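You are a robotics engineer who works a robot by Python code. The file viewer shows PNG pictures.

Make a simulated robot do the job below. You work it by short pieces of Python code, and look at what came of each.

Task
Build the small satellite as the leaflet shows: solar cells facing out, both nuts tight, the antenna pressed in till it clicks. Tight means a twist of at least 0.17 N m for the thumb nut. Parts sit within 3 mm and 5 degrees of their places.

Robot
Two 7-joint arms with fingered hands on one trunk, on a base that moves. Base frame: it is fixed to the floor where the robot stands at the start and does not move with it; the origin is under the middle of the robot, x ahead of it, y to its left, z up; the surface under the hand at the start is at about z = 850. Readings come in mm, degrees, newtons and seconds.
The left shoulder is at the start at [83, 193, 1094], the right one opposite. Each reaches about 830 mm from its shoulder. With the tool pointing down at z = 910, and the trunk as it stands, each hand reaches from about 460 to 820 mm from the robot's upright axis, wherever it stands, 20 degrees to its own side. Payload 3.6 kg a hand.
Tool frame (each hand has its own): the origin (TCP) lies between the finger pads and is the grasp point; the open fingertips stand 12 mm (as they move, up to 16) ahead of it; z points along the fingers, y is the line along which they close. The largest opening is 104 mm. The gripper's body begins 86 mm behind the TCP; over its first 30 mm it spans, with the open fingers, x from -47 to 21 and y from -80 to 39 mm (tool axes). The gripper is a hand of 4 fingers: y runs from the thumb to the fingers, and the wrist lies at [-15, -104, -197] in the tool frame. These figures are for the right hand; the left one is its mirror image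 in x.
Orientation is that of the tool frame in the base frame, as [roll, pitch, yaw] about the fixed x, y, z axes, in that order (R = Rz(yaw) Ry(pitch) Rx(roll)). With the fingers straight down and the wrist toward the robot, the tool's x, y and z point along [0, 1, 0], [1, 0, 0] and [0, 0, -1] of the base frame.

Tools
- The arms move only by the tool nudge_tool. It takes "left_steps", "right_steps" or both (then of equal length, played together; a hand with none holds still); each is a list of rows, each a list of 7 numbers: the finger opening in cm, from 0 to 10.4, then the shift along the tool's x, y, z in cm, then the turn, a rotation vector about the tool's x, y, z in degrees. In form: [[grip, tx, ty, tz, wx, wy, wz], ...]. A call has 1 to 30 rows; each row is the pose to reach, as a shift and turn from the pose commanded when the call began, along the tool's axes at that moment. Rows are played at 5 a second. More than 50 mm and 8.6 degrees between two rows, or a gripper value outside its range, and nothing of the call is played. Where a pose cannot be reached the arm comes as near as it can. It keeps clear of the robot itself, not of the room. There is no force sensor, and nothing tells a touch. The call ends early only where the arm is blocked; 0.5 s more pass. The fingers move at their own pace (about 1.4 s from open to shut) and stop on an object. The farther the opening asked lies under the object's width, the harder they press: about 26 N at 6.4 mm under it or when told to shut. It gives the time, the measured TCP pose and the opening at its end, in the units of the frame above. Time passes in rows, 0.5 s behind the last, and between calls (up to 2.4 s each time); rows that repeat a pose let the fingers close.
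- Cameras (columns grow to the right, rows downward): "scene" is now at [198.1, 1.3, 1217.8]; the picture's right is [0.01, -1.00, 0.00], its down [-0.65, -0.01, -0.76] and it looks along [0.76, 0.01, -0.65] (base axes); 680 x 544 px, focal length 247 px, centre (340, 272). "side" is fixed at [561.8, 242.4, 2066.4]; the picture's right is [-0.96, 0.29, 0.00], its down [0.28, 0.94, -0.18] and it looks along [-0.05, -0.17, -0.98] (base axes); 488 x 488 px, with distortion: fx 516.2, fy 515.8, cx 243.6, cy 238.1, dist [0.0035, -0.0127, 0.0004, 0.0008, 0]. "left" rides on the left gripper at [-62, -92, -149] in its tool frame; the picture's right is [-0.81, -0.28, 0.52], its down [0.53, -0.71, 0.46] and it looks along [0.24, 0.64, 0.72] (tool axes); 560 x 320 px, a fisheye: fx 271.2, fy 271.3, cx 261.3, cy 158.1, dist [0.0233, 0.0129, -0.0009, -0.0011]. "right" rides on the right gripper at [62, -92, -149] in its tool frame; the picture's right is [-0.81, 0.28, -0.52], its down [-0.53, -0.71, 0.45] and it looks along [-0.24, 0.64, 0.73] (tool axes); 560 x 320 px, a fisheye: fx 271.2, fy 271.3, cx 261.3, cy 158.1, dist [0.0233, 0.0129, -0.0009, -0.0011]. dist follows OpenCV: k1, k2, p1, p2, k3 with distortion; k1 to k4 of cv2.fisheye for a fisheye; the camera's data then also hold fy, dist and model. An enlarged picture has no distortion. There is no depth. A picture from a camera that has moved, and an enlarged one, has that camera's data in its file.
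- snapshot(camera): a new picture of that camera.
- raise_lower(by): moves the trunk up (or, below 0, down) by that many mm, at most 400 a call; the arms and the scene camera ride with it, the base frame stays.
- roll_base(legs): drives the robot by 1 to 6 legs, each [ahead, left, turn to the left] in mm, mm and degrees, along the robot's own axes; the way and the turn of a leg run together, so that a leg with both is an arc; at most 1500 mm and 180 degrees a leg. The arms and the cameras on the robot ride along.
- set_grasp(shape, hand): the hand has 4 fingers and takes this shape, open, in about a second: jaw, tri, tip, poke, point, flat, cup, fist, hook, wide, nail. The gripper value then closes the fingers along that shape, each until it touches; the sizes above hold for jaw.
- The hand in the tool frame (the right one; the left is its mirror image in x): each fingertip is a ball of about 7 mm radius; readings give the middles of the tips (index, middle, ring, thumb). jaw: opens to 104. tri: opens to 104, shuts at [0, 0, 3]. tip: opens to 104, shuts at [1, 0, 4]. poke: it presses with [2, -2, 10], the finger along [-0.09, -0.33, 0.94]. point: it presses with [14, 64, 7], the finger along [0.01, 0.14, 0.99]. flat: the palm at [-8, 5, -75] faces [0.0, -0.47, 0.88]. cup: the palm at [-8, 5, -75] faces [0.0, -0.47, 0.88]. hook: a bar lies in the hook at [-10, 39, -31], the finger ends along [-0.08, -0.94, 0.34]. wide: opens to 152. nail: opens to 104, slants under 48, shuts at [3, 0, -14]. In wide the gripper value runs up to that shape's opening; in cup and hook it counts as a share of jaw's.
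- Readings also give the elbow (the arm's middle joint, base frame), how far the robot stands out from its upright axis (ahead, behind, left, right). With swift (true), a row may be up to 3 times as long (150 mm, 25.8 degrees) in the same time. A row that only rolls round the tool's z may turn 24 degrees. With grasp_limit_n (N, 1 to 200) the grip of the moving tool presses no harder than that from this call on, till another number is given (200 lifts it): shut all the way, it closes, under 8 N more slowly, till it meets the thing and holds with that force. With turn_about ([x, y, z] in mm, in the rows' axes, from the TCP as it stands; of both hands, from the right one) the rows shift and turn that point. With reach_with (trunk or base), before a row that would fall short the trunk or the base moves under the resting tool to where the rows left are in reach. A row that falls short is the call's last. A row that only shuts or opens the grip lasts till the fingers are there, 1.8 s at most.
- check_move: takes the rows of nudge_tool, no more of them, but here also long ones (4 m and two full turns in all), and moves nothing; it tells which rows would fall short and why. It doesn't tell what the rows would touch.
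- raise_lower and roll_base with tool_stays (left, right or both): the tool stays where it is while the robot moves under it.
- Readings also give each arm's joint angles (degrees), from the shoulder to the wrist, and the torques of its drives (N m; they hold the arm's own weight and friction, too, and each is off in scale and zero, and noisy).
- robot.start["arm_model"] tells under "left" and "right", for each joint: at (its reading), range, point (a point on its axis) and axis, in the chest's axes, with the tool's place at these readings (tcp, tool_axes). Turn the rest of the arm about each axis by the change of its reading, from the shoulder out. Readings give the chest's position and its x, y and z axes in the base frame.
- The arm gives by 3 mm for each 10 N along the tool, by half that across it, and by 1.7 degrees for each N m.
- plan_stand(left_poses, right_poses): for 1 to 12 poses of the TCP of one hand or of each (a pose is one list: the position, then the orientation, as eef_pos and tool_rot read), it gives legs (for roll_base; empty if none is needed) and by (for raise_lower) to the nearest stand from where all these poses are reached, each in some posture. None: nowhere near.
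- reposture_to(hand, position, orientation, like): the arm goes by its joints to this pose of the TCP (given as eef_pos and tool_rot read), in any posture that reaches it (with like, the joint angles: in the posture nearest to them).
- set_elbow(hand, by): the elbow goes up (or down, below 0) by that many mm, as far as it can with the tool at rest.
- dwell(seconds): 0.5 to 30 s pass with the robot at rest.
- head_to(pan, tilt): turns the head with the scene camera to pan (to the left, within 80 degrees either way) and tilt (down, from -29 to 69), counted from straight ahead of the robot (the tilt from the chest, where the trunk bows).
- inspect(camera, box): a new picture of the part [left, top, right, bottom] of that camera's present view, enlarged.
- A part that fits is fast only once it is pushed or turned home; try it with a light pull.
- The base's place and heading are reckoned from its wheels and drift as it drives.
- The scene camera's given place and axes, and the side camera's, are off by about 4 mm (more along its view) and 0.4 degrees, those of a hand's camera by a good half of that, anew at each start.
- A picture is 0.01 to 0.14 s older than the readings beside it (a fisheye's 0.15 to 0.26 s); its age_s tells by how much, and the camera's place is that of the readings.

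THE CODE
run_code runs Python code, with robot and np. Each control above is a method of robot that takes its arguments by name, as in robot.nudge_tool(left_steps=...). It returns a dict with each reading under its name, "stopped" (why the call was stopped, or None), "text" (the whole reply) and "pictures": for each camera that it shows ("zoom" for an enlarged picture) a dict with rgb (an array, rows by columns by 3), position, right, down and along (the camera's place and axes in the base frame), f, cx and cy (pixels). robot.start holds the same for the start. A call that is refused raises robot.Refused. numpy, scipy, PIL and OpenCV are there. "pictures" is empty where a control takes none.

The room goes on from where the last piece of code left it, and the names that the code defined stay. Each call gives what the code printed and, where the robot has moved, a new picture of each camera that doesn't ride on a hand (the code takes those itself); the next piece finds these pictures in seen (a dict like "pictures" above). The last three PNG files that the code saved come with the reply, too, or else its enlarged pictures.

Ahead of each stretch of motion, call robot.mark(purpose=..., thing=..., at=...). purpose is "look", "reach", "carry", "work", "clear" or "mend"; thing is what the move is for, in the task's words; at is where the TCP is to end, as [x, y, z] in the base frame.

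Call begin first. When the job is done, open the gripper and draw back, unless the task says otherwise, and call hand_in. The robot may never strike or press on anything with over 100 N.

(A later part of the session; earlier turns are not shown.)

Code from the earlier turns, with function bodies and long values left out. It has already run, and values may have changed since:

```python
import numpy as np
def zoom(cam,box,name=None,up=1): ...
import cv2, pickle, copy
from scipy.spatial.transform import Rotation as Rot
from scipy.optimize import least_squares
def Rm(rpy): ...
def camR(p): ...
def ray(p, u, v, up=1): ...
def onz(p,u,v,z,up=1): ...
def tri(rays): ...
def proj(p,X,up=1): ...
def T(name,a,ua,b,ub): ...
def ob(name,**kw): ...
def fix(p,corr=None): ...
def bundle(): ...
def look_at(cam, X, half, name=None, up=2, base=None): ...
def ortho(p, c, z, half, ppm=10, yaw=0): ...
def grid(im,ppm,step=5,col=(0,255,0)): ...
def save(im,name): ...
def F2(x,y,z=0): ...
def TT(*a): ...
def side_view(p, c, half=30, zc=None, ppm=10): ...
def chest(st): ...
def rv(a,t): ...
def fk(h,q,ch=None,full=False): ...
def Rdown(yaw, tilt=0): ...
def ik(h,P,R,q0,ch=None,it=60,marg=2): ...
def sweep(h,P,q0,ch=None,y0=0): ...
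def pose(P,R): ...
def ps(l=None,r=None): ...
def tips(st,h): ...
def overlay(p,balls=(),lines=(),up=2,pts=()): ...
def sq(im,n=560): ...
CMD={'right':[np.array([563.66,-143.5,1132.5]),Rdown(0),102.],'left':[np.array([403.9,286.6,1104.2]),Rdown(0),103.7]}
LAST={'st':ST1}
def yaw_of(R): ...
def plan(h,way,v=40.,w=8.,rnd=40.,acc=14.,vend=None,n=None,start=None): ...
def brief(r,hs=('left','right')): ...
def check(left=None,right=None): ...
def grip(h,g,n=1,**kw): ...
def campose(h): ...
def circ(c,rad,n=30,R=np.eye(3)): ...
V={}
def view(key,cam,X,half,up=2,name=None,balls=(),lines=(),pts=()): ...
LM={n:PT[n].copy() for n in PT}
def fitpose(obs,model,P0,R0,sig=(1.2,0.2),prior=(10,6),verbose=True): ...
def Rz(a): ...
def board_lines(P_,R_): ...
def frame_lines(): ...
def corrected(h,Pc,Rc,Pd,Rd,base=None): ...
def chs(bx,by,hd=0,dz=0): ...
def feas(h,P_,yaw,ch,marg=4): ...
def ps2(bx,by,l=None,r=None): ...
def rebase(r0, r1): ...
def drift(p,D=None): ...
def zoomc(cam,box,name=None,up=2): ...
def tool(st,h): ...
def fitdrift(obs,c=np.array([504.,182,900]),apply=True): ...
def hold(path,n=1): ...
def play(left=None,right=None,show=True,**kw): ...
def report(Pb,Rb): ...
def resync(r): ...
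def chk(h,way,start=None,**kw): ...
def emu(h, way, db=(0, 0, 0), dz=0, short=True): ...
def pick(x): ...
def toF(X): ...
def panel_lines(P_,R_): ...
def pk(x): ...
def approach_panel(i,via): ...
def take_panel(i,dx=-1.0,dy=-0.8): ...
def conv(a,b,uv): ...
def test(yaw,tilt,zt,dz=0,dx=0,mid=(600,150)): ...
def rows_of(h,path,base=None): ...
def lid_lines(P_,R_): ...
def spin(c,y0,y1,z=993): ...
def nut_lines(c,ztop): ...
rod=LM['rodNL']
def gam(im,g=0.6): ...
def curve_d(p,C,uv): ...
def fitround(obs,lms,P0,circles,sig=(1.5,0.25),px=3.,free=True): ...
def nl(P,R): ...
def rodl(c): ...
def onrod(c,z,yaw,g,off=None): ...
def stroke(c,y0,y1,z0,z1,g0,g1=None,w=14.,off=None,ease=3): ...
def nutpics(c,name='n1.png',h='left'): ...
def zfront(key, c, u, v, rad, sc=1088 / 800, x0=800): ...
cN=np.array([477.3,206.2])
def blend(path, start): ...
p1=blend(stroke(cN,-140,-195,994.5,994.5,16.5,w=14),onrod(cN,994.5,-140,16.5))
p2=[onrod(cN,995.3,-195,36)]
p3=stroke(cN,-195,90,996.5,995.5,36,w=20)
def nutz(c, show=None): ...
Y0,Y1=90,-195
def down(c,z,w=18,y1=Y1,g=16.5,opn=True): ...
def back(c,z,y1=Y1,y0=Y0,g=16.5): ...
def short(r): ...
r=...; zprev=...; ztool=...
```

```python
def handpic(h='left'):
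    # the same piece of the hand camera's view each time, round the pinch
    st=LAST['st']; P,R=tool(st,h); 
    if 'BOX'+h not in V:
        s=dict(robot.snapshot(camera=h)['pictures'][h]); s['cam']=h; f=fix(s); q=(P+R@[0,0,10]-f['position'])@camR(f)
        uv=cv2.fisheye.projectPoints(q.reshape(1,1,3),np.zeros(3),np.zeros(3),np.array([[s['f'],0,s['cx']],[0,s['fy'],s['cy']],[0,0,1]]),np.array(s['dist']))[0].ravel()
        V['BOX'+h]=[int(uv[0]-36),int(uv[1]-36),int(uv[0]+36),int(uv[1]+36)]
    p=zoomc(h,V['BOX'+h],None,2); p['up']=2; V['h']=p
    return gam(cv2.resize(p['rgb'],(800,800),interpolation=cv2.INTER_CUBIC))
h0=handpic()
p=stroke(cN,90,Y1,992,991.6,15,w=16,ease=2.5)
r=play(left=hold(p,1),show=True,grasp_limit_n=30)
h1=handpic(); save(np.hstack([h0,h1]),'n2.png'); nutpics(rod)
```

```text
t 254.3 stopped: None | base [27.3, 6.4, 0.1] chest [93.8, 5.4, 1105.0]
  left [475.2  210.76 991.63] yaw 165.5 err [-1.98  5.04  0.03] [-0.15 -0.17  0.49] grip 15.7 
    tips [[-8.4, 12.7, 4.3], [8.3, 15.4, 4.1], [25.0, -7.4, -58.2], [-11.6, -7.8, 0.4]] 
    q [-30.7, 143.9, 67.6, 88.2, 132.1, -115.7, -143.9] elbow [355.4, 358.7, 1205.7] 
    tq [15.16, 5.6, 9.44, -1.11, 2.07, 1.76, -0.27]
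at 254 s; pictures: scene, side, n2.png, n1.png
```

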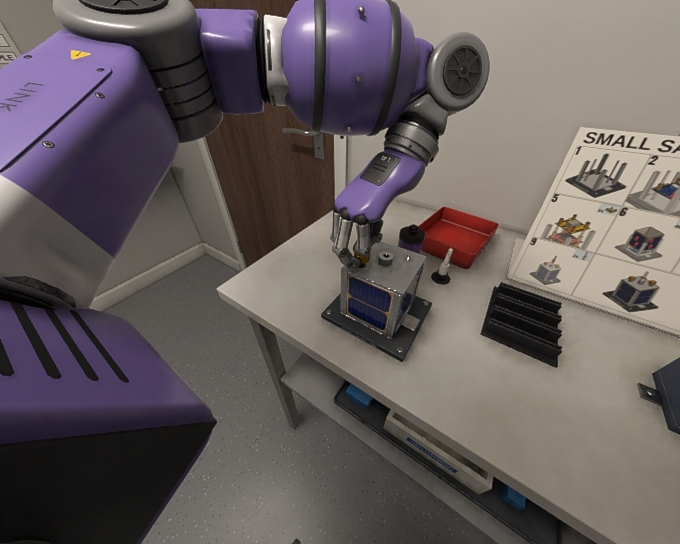

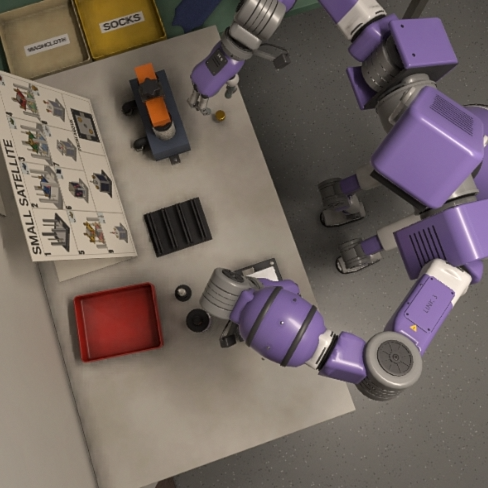

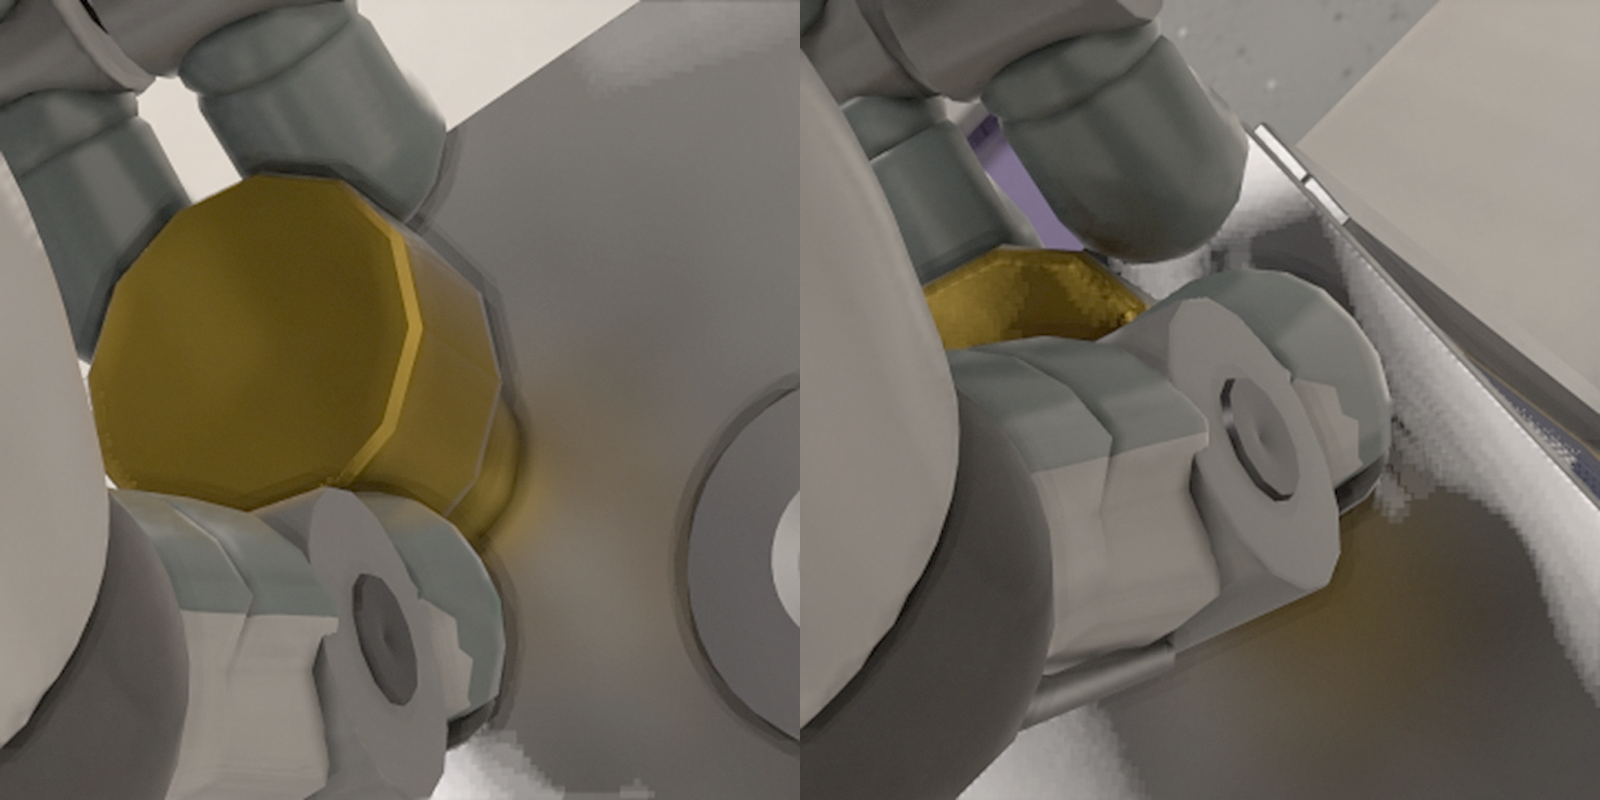

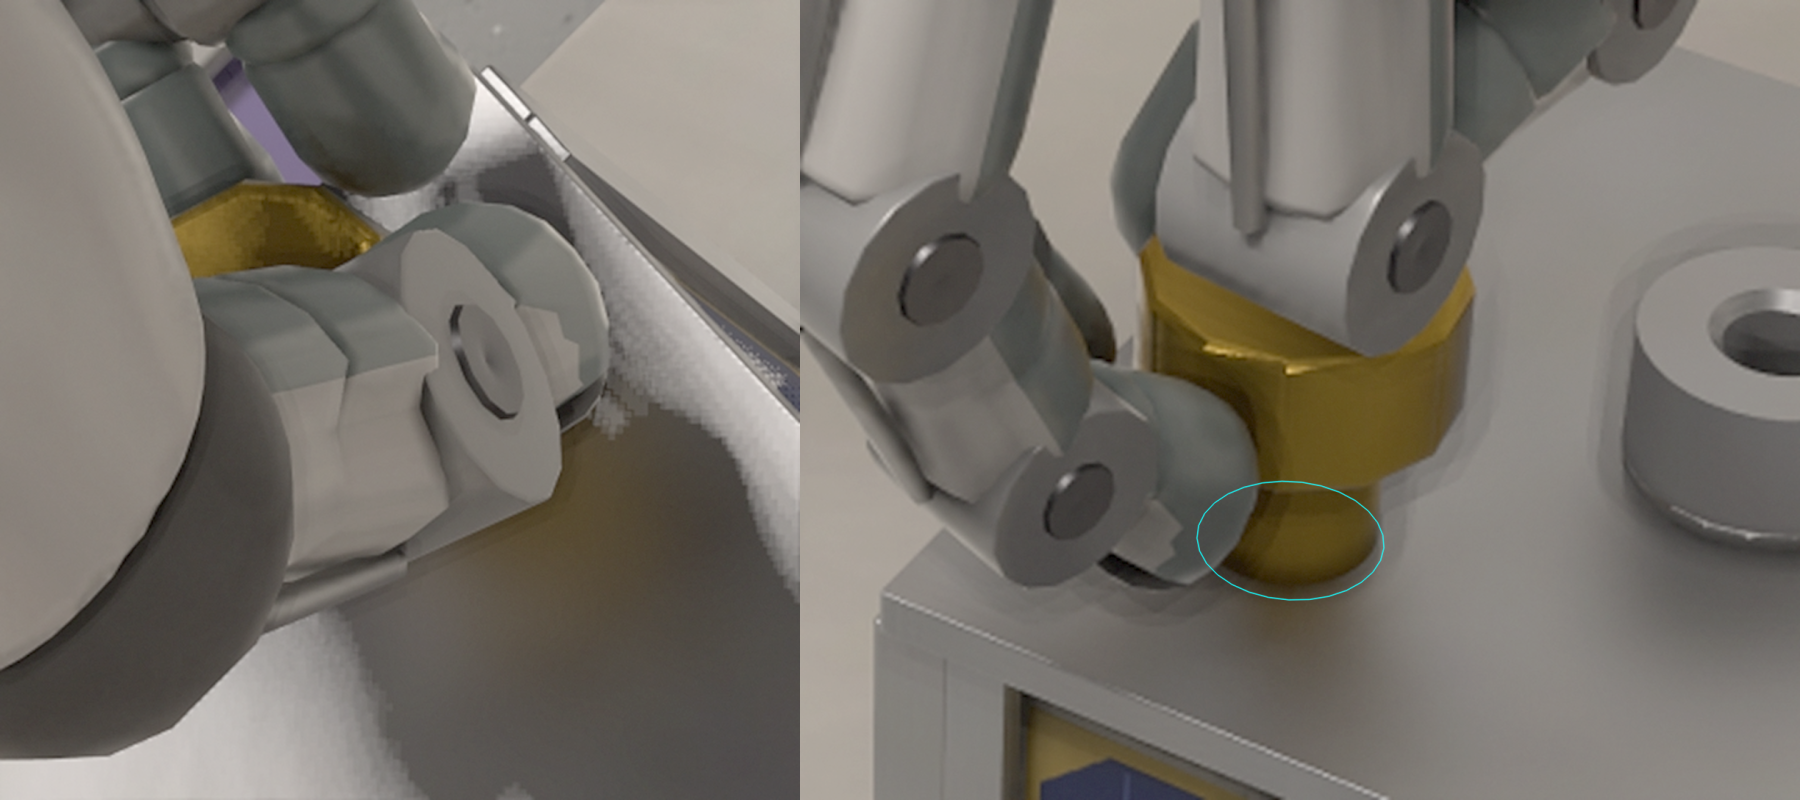

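```python
s=robot.snapshot(camera='left'); print(s['text'][:1500])
S0=s['pictures']['left']; save(cv2.resize(gam(S0['rgb'],0.8),None,fx=2.5,fy=2.5,interpolation=cv2.INTER_CUBIC),'n1.png')
```

```text
taken
at 254 s; pictures: n1.png
```

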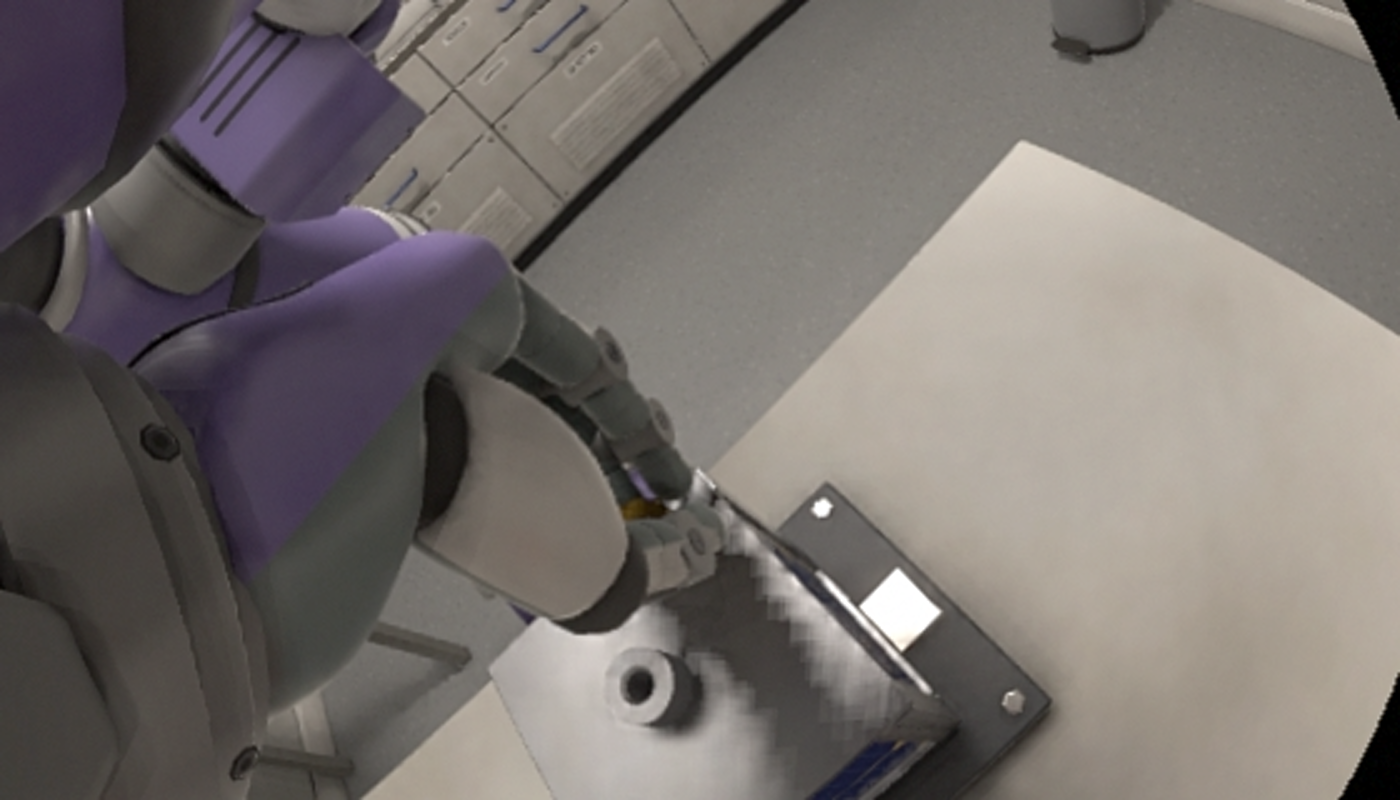

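```python
def patches(h,boxes): 
    out=[]
    for b in boxes:
        p=zoom(h,b,None,1); out.append(p)
    return out
BX=[[190,0,270,80],[410,0,470,40],[390,40,430,80],[310,185,350,225],[385,260,425,300],[235,250,285,300],[100,245,195,315],[340,220,385,265]]
ZD=[300,0,848.4,863,863,980,0,860]
A0=patches('left',BX); st0=LAST['st']
P,R,_=CMD['left']
r=play(left=[(P,R,36)]*2)
A1=patches('left',BX)
def spring(A0,A1,ZD,st):
    obs=[]
    for p0,p1,z in zip(A0,A1,ZD):
        g0=cv2.cvtColor(p0['rgb'],cv2.COLOR_RGB2GRAY); g1=cv2.cvtColor(p1['rgb'],cv2.COLOR_RGB2GRAY)
        g0=cv2.GaussianBlur(g0,(0,0),2); g1=cv2.GaussianBlur(g1,(0,0),2)
        f=cv2.goodFeaturesToTrack(g0,12,0.15,25,blockSize=15)
        if f is None: continue
        f1,ok,er=cv2.calcOpticalFlowPyrLK(g0,g1,f,None,winSize=(61,61),maxLevel=4)
        fb,ok2,_=cv2.calcOpticalFlowPyrLK(g1,g0,f1,None,winSize=(61,61),maxLevel=4)
        for a,b,c_,o in zip(f[:,0],f1[:,0],fb[:,0],ok[:,0]&ok2[:,0]):
            if o and np.linalg.norm(a-c_)<0.7 and np.linalg.norm(a-b)>0.3:
                o0,d0=ray(p0,a[0],a[1],1); 
                if d0[2]>-0.1: continue
                X=o0+d0*(z-o0[2])/d0[2]; _,d1=ray(p0,b[0],b[1],1); obs.append((X,d1,o0))
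    Pt,Rt=np.array(st['left_eef_pos']),Rm(st['left_tool_rot'])
    def res(x):
        Q=Rot.from_rotvec(np.radians(x[3:])).as_matrix(); out=[]
        for X,d1,o0 in obs:
            o=Pt+x[:3]+Q@(o0-Pt); v=X-o; v/=np.linalg.norm(v); out+=list(np.degrees(np.cross(v,Q@d1))/0.03)
        return np.array(out)
    s=least_squares(res,np.zeros(6),loss='cauchy'); 
    print(len(obs),'spring-back: shift',s.x[:3],'turn',s.x[3:].round(3),'median res',np.median(np.abs(res(s.x)))*0.03)
    return s.x
x=spring(A0,A1,ZD,st0)
nutpics(rod)
```

```text
t 255.5 stopped: None | base [27.3, 6.3, 0.1] chest [93.9, 5.9, 1105.7]
  left [475.69 204.96 992.03] yaw 165.1 err [-1.48 -0.76  0.43] [-0.19  0.05  0.09] grip 35.7 
    tips [[-8.4, 24.8, 3.9], [9.0, 24.8, 2.9], [24.9, -6.8, -55.7], [-0.6, -26.1, 2.6]] 
    q [-30.8, 144.4, 67.7, 88.1, 132.4, -115.6, -143.7] elbow [358.7, 358.8, 1202.3] 
    tq [14.81, 2.08, 6.75, -1.44, 0.35, -0.75, 0.05]
46 spring-back: shift [ 0.14 -4.81  0.09] turn [ 0.    0.12 -0.17] median res 0.008649818351126392
at 256 s; pictures: scene, side, n1.png
```

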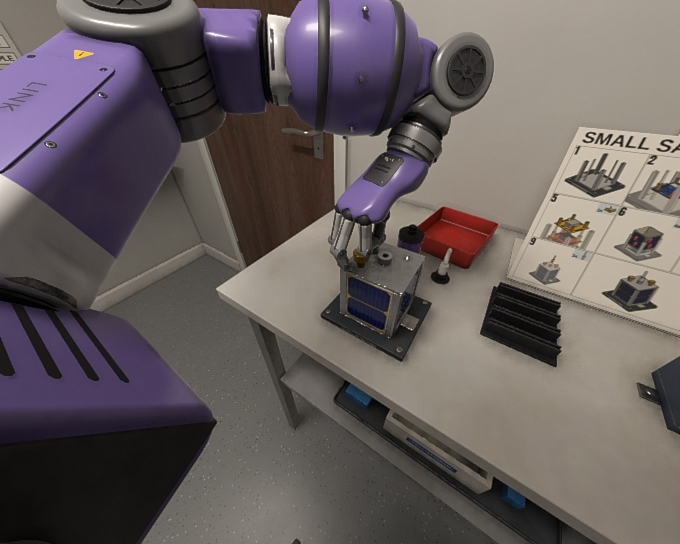

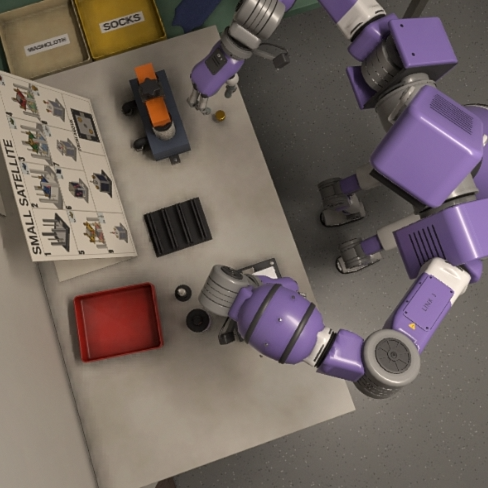

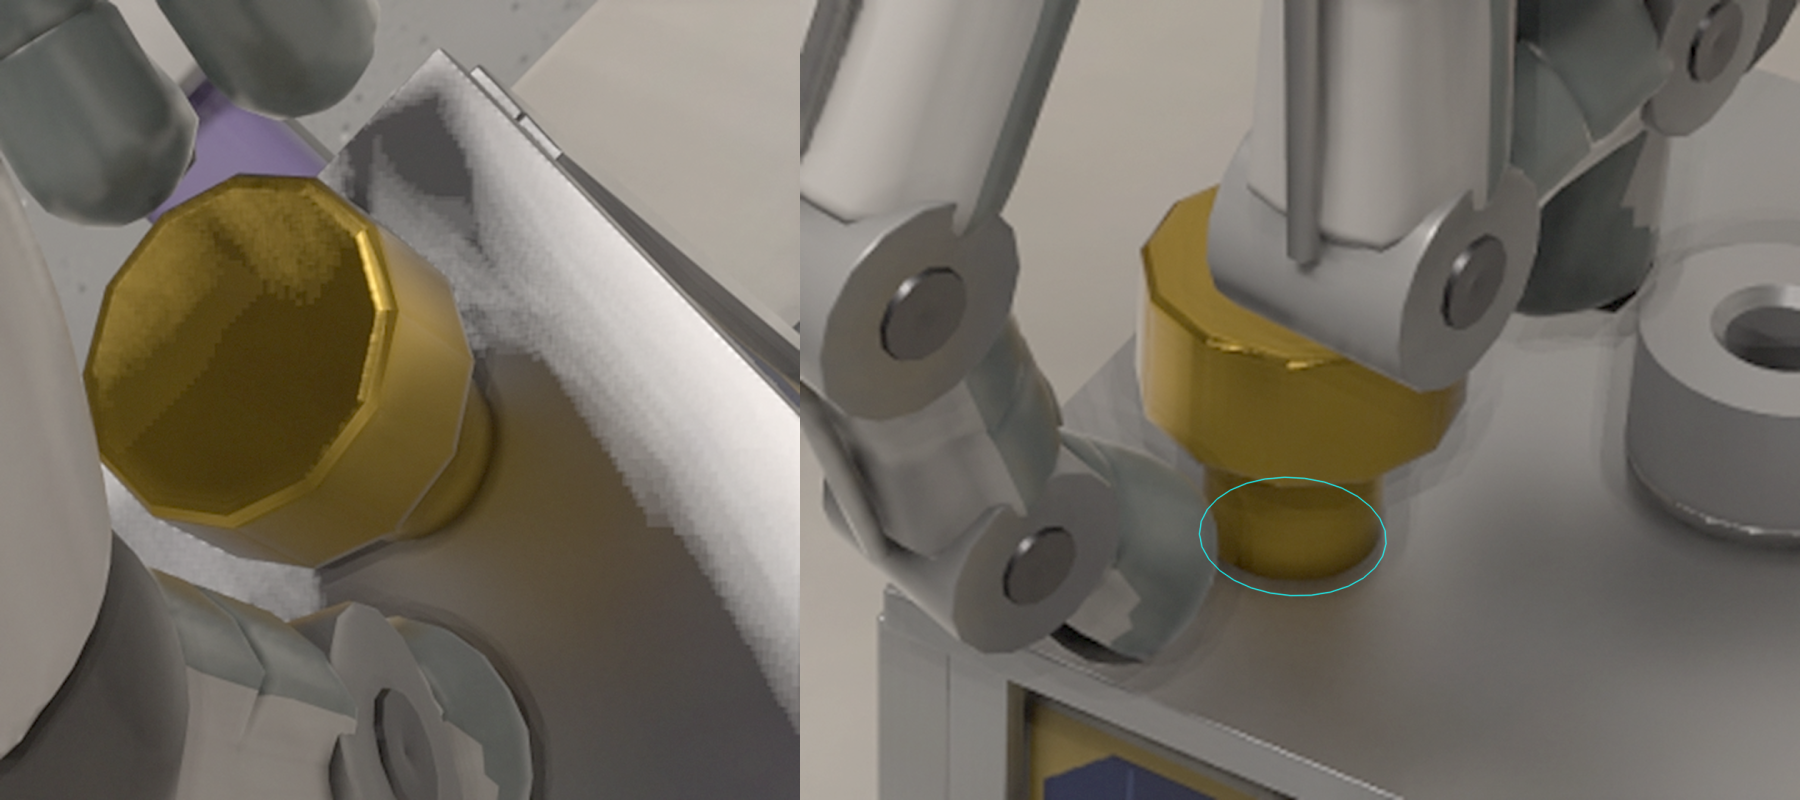

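```python
AM=robot.start['arm_model']
def jac(st,h):
    m=AM[h]; q=np.array(st[h+'_joint angles']); T=np.eye(4); ax=[];pt=[]
    for i in range(7):
        a=np.array(m['axis'][i]); a/=np.linalg.norm(a); p=np.array(m['point'][i])
        ax.append(T[:3,:3]@a); pt.append(T[:3,:3]@p+T[:3,3])
        Q=Rot.from_rotvec(a*np.radians(q[i]-m['at'][i])).as_matrix(); D=np.eye(4); D[:3,:3]=Q; D[:3,3]=p-Q@p; T=T@D
    tcp=T[:3,:3]@np.array(m['tcp'])+T[:3,3]
    C=np.array([v for k,v in st.items() if 'chest' in k and 'ax' in k][0]).T if len([k for k in st if 'chest' in k and 'ax' in k])==1 else np.array([st[k] for k in st if 'chest' in k and 'ax' in k]).T
    return np.array([np.r_[C@np.cross(a,(tcp-p)/1000),C@a] for a,p in zip(ax,pt)]),C@tcp+np.array(st['chest position'])
print([k for k in r if 'chest' in k])
J,tp=jac(r,'left'); print(tp,r['left_eef_pos']); print(J.round(3))
dt=np.array(st0['left_joint torques'])-np.array(r['left_joint torques']); print(dt)
W=1/np.array([.5,.5,.4,.4,.12,.12,.08])
A=(J*W[:,None])[:,[0,1,2,5]]; w,*_=np.linalg.lstsq(A,dt*W,rcond=None); print('F,Mz',w,'sd',np.sqrt(np.diag(np.linalg.inv(A.T@A))),'res',dt-J[:,[0,1,2,5]]@w)
a=view('a','left',[rod[0],rod[1],969],16,up=2); b=view('b','scene',[rod[0],rod[1],969],10,up=2)
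save(np.hstack([sq(gam(a),700),sq(gam(b),700)]),'n1.png')
```

```text
['chest position', 'chest axes']
[474.88 206.35 991.38] [475.1, 204.5, 991.5]
[[ 0.1   0.    0.36  0.   -1.   -0.  ]
 [ 0.01 -0.28  0.    0.44  0.   -0.9 ]
 [ 0.06 -0.21  0.21 -0.73 -0.58 -0.36]
 [-0.21 -0.07 -0.07  0.21  0.31 -0.93]
 [-0.15 -0.14  0.04 -0.68  0.73  0.09]
 [ 0.12 -0.17 -0.09 -0.66 -0.66  0.36]
 [-0.    0.04  0.01  0.58 -0.15  0.8 ]]
[ 0.35  3.52  2.69  0.33  1.72  2.51 -0.32]
F,Mz [  1.58 -13.51   0.08   0.24] sd [0.67 0.5  0.9  0.09] res [ 0.16 -0.07 -0.13  0.01  0.01  0.01 -0.01]
at 256 s; pictures: n1.png
```

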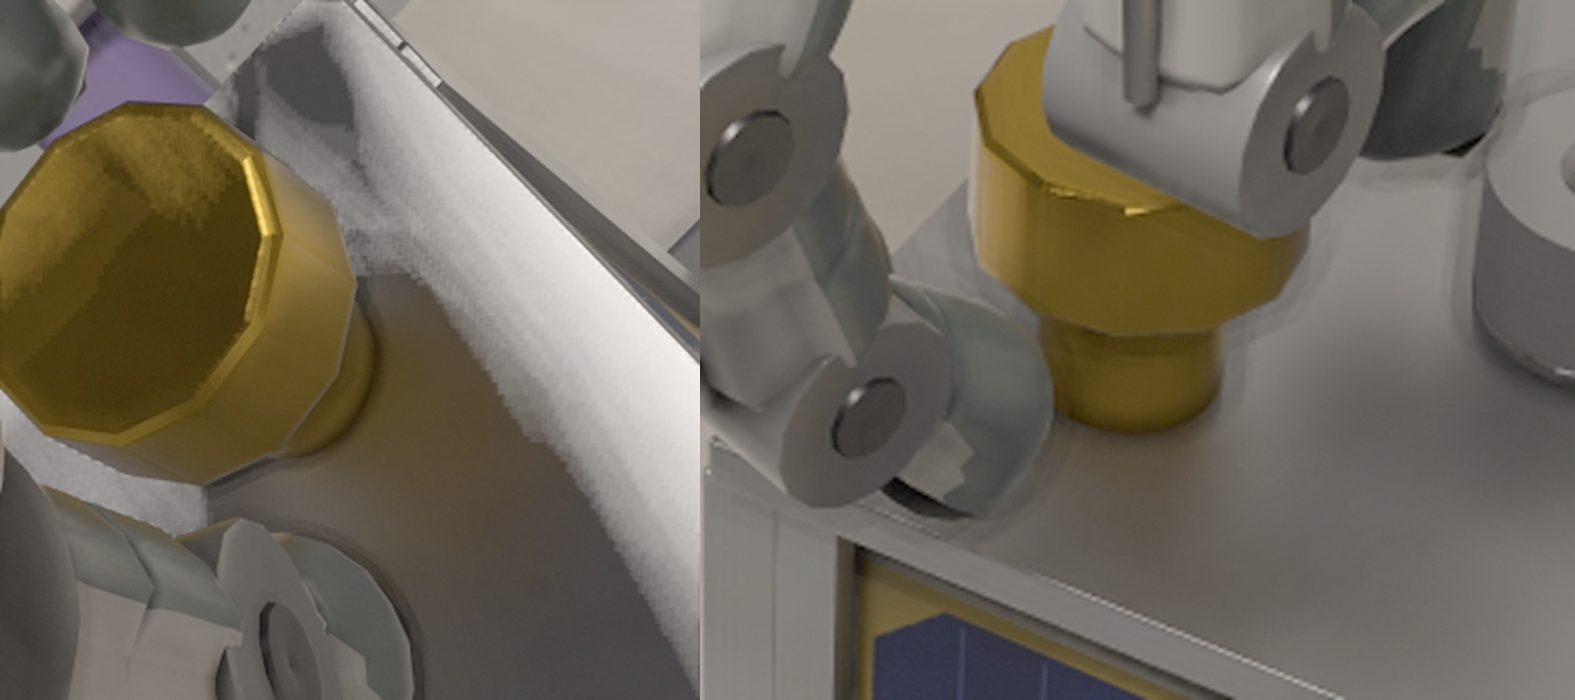

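```python
def phase(c,ztop=992.0,h='left',name=None):
    # turn of the nut's 12 corners in the world, from a top view made out of the hand camera's picture
    p=zoomc(h,V['BOX'+h],None,2); p['up']=2; return p
P0n=handpic(); Vh0=V['h']
OFF=np.array([-1.5,0.3,0])
robot.mark(purpose='work',thing='thumb nut (left)',at=[477.3,206.2,992.])
p=stroke(cN,-195,-150,993,992,36,32,w=14,ease=2); p+=[(p[-1][0],p[-1][1],14.5)]
r=play(left=p,grasp_limit_n=200,show=False); short(r); print(r['left_joint torques']); sA=r
h0=handpic(); Vh1=V['h']; A0=patches('left',BX)
p=stroke(cN,-150,-176,992,992,14.5,w=6,ease=1.5)
r=play(left=p,show=False); short(r); print(r['left_joint torques']); sB=r
h1=handpic(); Vh2=V['h']
save(np.hstack([sq(P0n,600),sq(h0,600),sq(h1,600)]),'n2.png')
S0=robot.snapshot(camera='left')['pictures']['left']; save(cv2.resize(gam(S0['rgb'],0.8),None,fx=2.5,fy=2.5,interpolation=cv2.INTER_CUBIC),'n3.png')
nutpics(rod)
```

```text
t 258.2 None err [-0.11  0.1  -0.07] yaw -150.1 grip 18.1 [[-9.8, 15.6, 2.6], [9.5, 14.5, 2.9], [24.6, -6.9, -59.6], [-0.4, -15.8, 2.5]] q [-28.2, 136.1, 63.1, 86.5, 145.1, -100.0, -111.6]
[14.18, 3.78, 7.73, -1.14, 1.44, -0.78, 0.06]
t 259.9 None err [0.29 0.33 0.23] yaw -175.4 grip 18.8 [[-8.1, 16.0, 2.6], [10.6, 12.8, 1.6], [26.3, -3.5, -65.9], [-3.8, -15.9, 1.7]] q [-30.0, 142.1, 65.5, 85.3, 139.1, -110.1, -129.9]
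[15.34, 1.03, 6.46, -1.36, 0.7, -1.82, 0.07]
at 260 s; pictures: scene, side, n2.png, n3.png, n1.png
```

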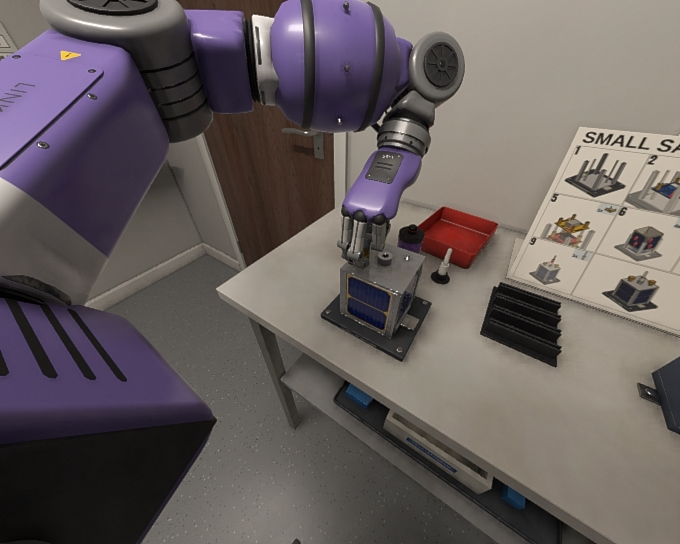

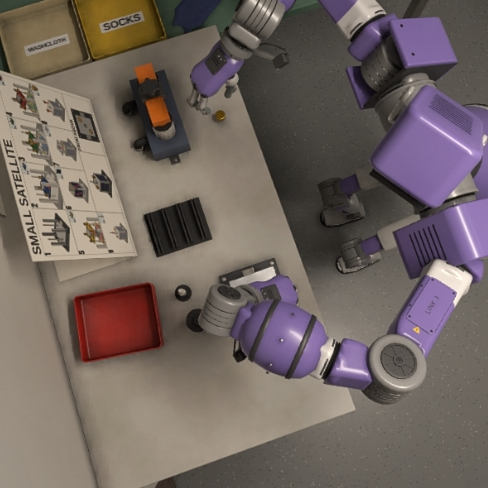

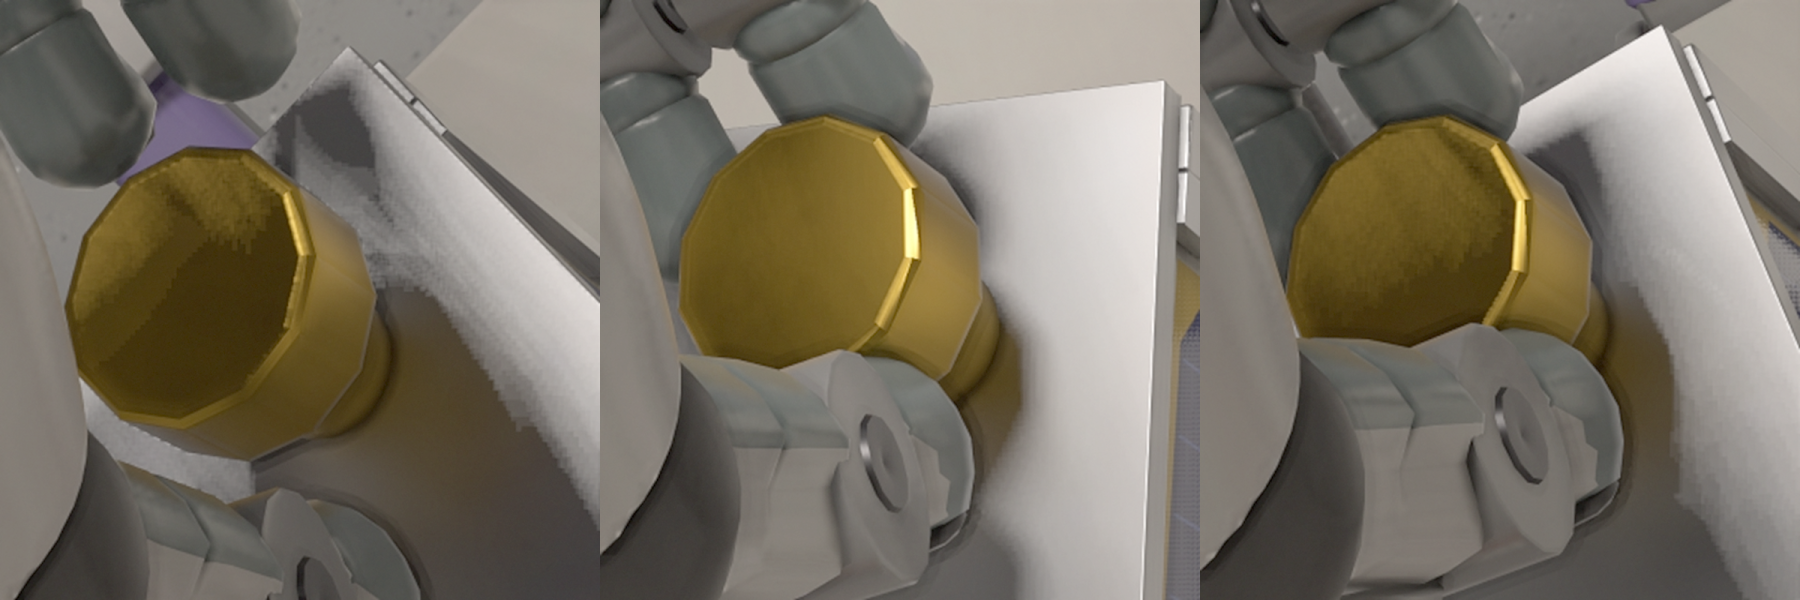

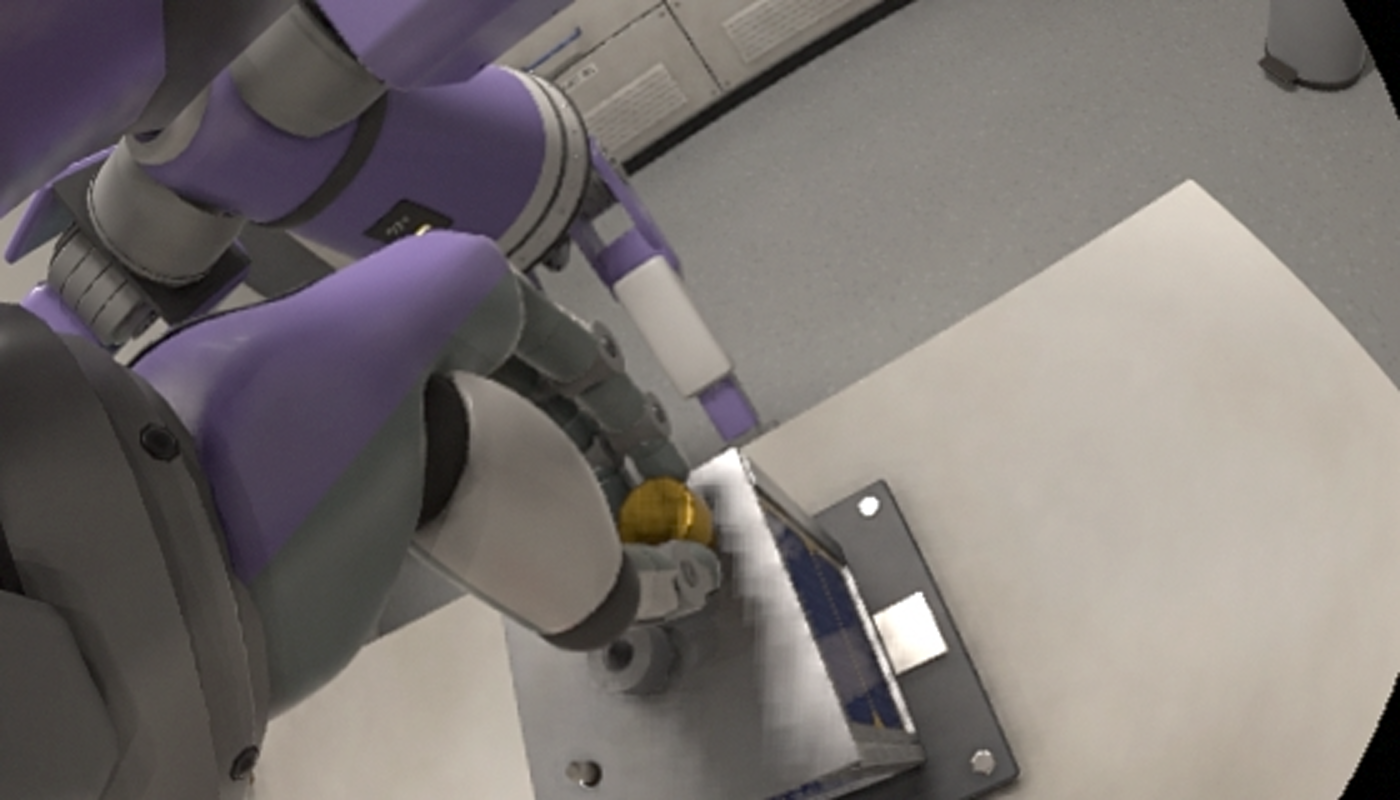

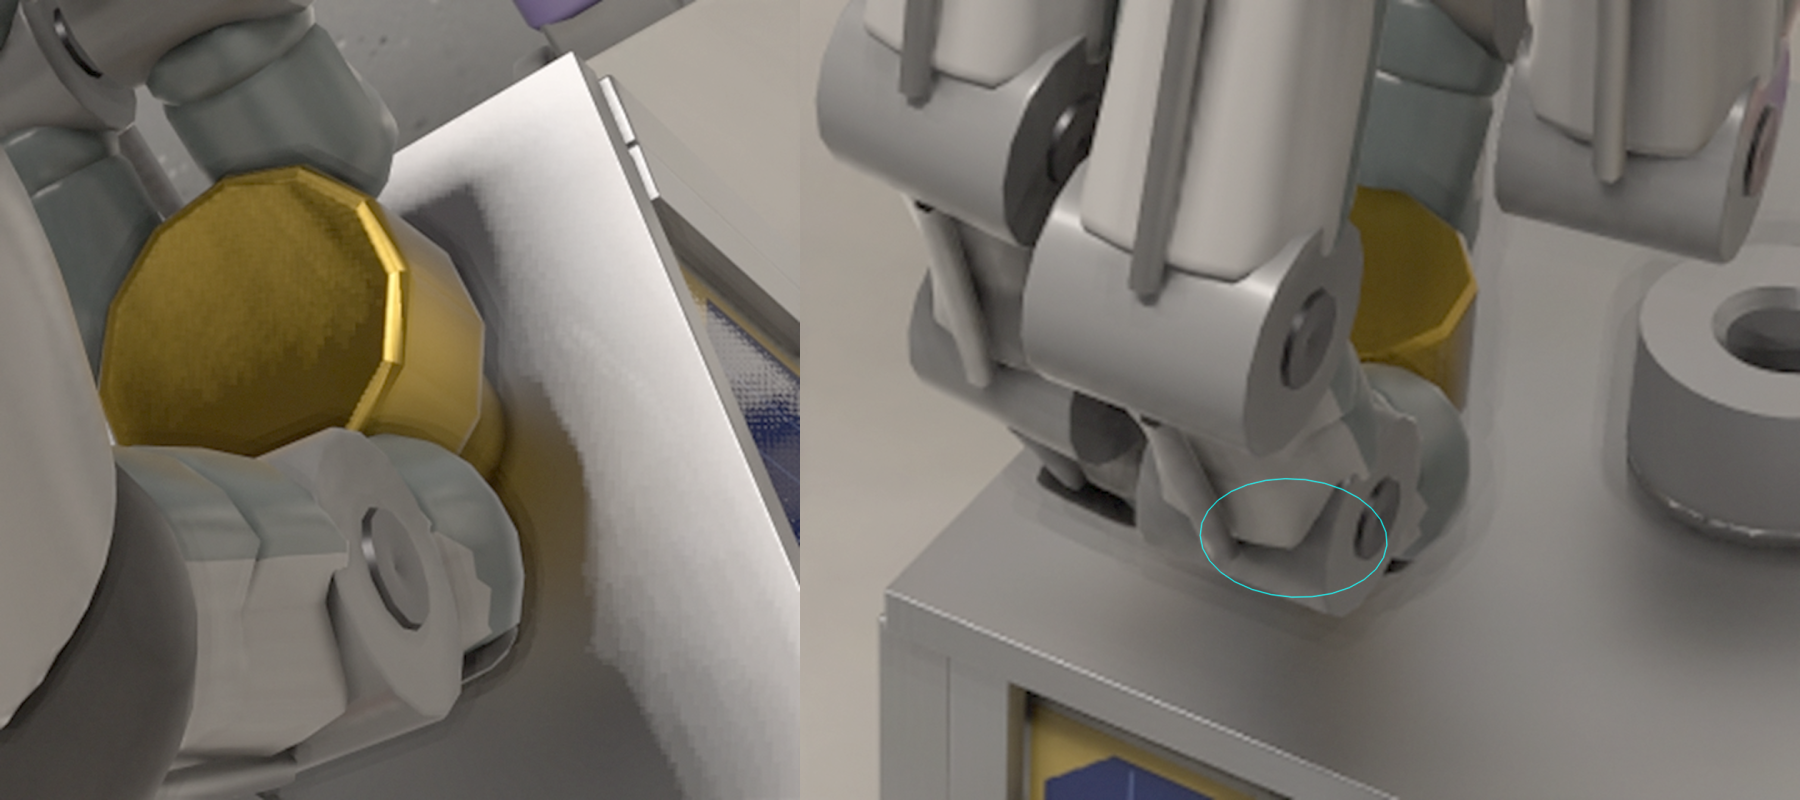

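```python
BX=[[240,0,330,60],[495,5,550,45],[455,55,495,95],[330,185,365,220],[375,285,415,320],[215,295,250,320],[283,170,315,200],[345,230,385,275]]
ZD=[250,30,848.4,863,863,970,966,860]
A0=patches('left',BX); st0=LAST['st']
P,R,_=CMD['left']
robot.mark(purpose='clear',thing='thumb nut (left)',at=[float(x) for x in P])
r=play(left=[(P,R,36)])
A1=patches('left',BX)
x=spring(A0,A1,ZD,st0); print('twist N m',-x[5]/1.7)
J,tp=jac(r,'left'); dt=np.array(st0['left_joint torques'])-np.array(r['left_joint torques']); print(dt)
A=(J*W[:,None])[:,[0,1,2,5]]; w,*_=np.linalg.lstsq(A,dt*W,rcond=None); print('F,Mz',w,'res',dt-J[:,[0,1,2,5]]@w)
save(np.hstack([sq(h1,600),sq(handpic(),600)]),'n2.png')
```

```text
t 261.3 stopped: None | base [27.3, 6.4, 0.1] chest [93.9, 6.2, 1105.7]
  left [477.59 205.36 991.93] yaw -175.7 err [-0.11  0.63 -0.07] [-0.01  0.1   0.29] grip 35.3 
    tips [[-8.9, 24.7, 3.8], [9.1, 24.9, 4.2], [24.4, -6.7, -55.7], [-0.4, -26.2, 2.9]] 
    q [-30.0, 142.0, 65.5, 85.4, 139.1, -110.4, -130.2] elbow [350.0, 368.8, 1205.4] 
    tq [14.87, 2.13, 6.73, -1.63, 0.53, -0.54, 0.01]
52 spring-back: shift [-0.79  1.55 -0.07] turn [ 0.06 -0.1  -0.62] median res 0.007295739002227321
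twist N m 0.3652575032018165
[ 0.47 -1.1  -0.27  0.27  0.17 -1.28  0.06]
F,Mz [-3.69  3.28  2.7  -0.14] res [-0.14 -0.29 -0.01 -0.22  0.03 -0.   -0.02]
at 261 s; pictures: scene, side, n2.png
```

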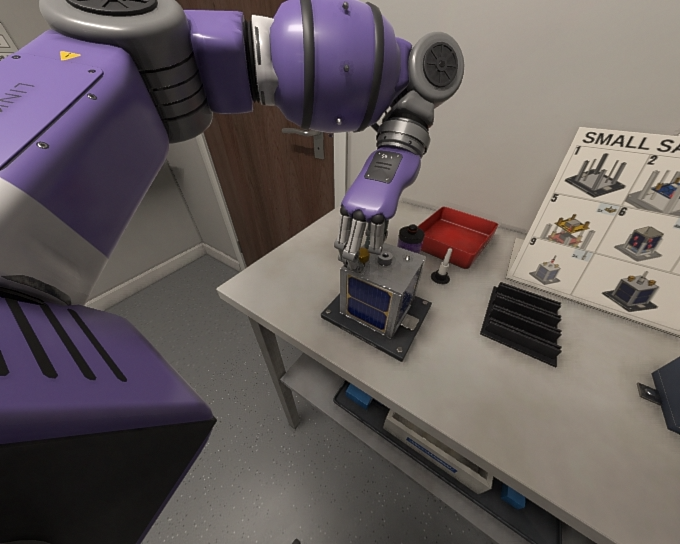

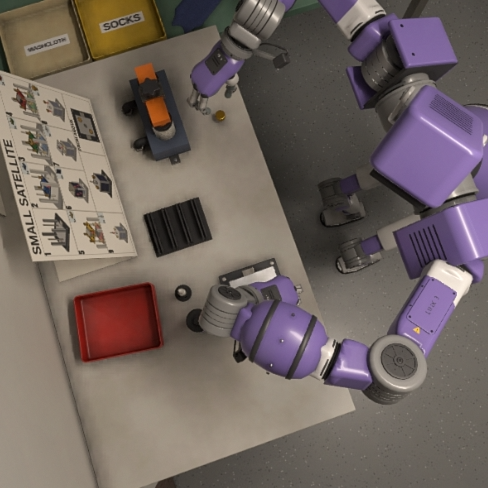

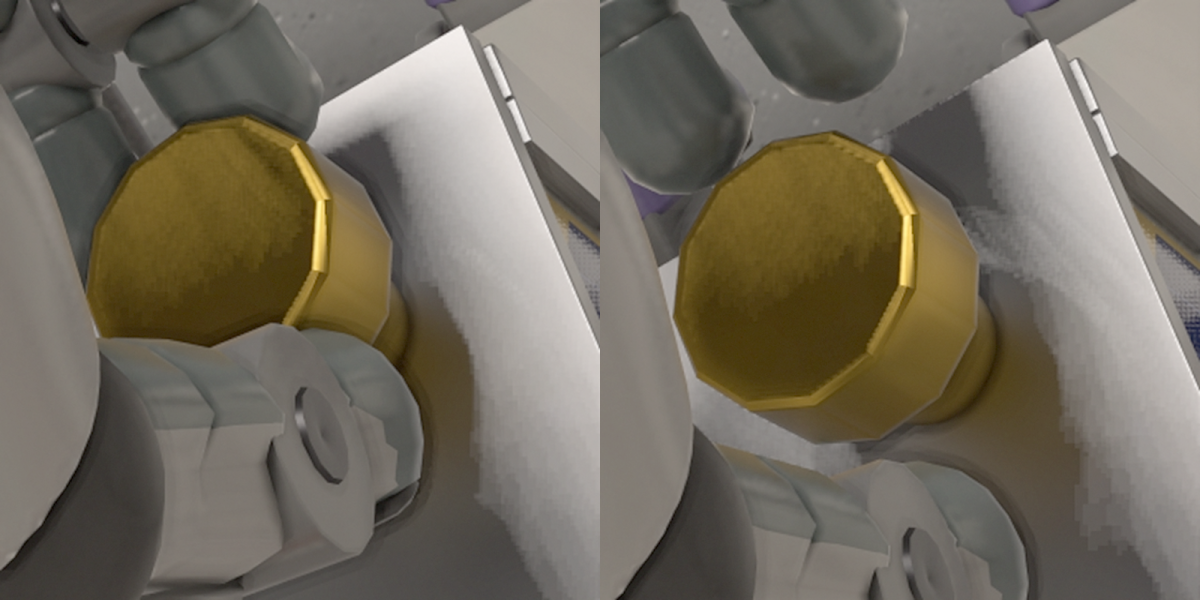

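```python
def ph(p,pts,z=991.3,sc=1120/600):
    X=np.array([onz(p,u*sc,v*sc,z,2)[:2] for u,v in pts]); A_=np.c_[2*X,np.ones(len(X))]; s=np.linalg.lstsq(A_,(X**2).sum(1),rcond=None)[0]; c=s[:2]
    a=np.arctan2(*(X-c).T[::-1]); return c,np.sqrt(s[2]+c@c),np.degrees(np.angle(np.exp(12j*a).mean()))/12
print(ph(Vh0,[(297,187),(315,255),(195,424),(125,418),(80,375),(66,305),(85,235),(130,178),(190,147),(255,150)]))
print(ph(V['h'],[(u-600,v) for u,v in [(888,155),(917,213),(913,287),(815,407),(750,408),(695,378),(674,312),(681,243),(768,142),(835,132)]]))
print(st0['chest axes'],r['chest axes'])
# second nut
nR=LM['nutR']
a=view('a','right',[nR[0],nR[1],865],50,up=2,lines=nut_lines(nR,872.7),balls=[(t,7) for t in tips(r,'right')])
b=view('b','side',[nR[0],nR[1],865],25,up=2,lines=nut_lines(nR,872.7))
save(np.hstack([sq(a,700),sq(b,700)]),'n1.png'); print(CMD['right'])
```

```text
(array([472.99, 203.49]), np.float64(12.567735440458208), np.float64(-3.969672721905957))
(array([472.27, 202.61]), np.float64(12.641192197905605), np.float64(-4.402326431455415))
[[0.8391, 0.0015, -0.5439], [-0.0016, 1.0, 0.0002], [0.5439, 0.0007, 0.8391]] [[0.8393, 0.0013, -0.5437], [-0.0016, 1.0, 0.0], [0.5437, 0.0008, 0.8393]]
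[array([ 475.21, -224.04, 1070.7 ]), array([[-0.26,  0.97,  0.  ],
       [ 0.97,  0.26, -0.  ],
       [-0.  ,  0.  , -1.  ]]), 40.0]
at 261 s; pictures: n1.png
```

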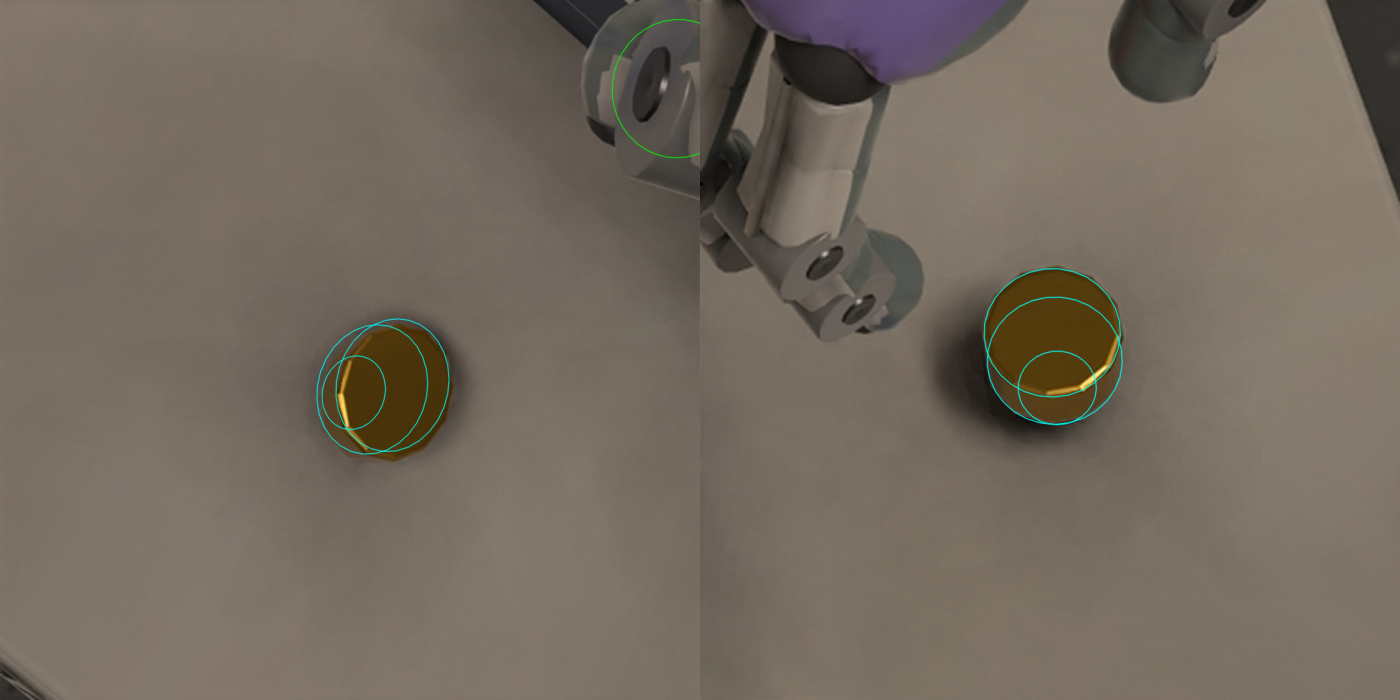

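```python
PL=CMD['left'][0]
pl=plan('left',[(PL+[0,0,40],Rdown(-170),38),(np.array([488,290,1060.]),Rdown(-85),38),(np.array([500,395,1055.]),Rdown(5),38)],v=36,w=8,rnd=35,acc=12)
PgR=np.array([459.4,-276.4,871.5]); RR=Rdown(15)
pr=plan('right',[(PgR+[1,3,75],RR,38),(PgR+[0,0,18],RR,38),(PgR,RR,34)],v=22,acc=3,rnd=35)
print(len(pl),len(pr)); c=check(left=pl); c2=check(right=pr)
if c['text'].startswith('every') and c2['text'].startswith('every'):
    robot.mark(purpose='reach',thing='thumb nut (right)',at=[float(x) for x in PgR])
    r=play(left=pl,right=pr)
    a=view('a','right',[nR[0],nR[1],868],50,up=2,lines=nut_lines(nR,872.7),balls=[(t,7) for t in tips(r,'right')])
    b=view('b','side',[nR[0],nR[1],868],25,up=2,lines=nut_lines(nR,872.7),balls=[(t,7) for t in tips(r,'right')])
    save(np.hstack([sq(a,700),sq(b,700)]),'n1.png')
```

```text
27 17
every row is in reach
left fingertips at the last pose, as now bent (base frame): [[525.0, 388.0, 1051.0], [523.0, 406.0, 1051.0], [490.0, 419.0, 1111.0], [473.0, 391.0, 1052.0]]
every row is in reach
right fingertips at the last pose, as now bent (base frame): [[483.0, -261.0, 868.0], [487.0, -279.0, 868.0], [459.0, -303.0, 927.0], [432.0, -284.0, 869.0]]
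t 267.0 stopped: None | base [27.3, 6.4, 0.1] chest [93.9, 6.2, 1105.7]
  left [ 499.41  394.95 1055.33] yaw 4.9 err [-0.59 -0.05  0.33] [-0.11  0.09 -0.11] grip 36.8 
    tips [[-8.6, 25.1, 4.0], [8.9, 25.9, 3.7], [25.5, -7.2, -55.4], [0.2, -26.4, 3.1]] 
    q [15.6, 96.7, 43.1, 112.4, 86.8, -79.4, 31.9] elbow [145.0, 507.1, 1142.5] 
    tq [7.08, 11.73, 7.53, -0.86, -0.52, 0.59, 0.03]
  right [ 459.65 -276.94  872.43] yaw 15.1 err [ 0.25 -0.54  0.93] [-0.12 -0.34  0.1 ] grip 35.8 
    tips [[8.8, 24.4, 4.0], [-8.8, 24.0, 3.8], [-24.2, -7.1, -54.7], [0.2, -24.7, 2.8]] 
    q [116.0, 90.7, -89.1, 135.3, -116.1, 54.3, -142.5] elbow [135.5, -500.4, 1093.3] 
    tq [7.59, 0.29, 5.81, 0.62, -0.35, -0.62, 0.09]
at 267 s; pictures: scene, side, n1.png
```

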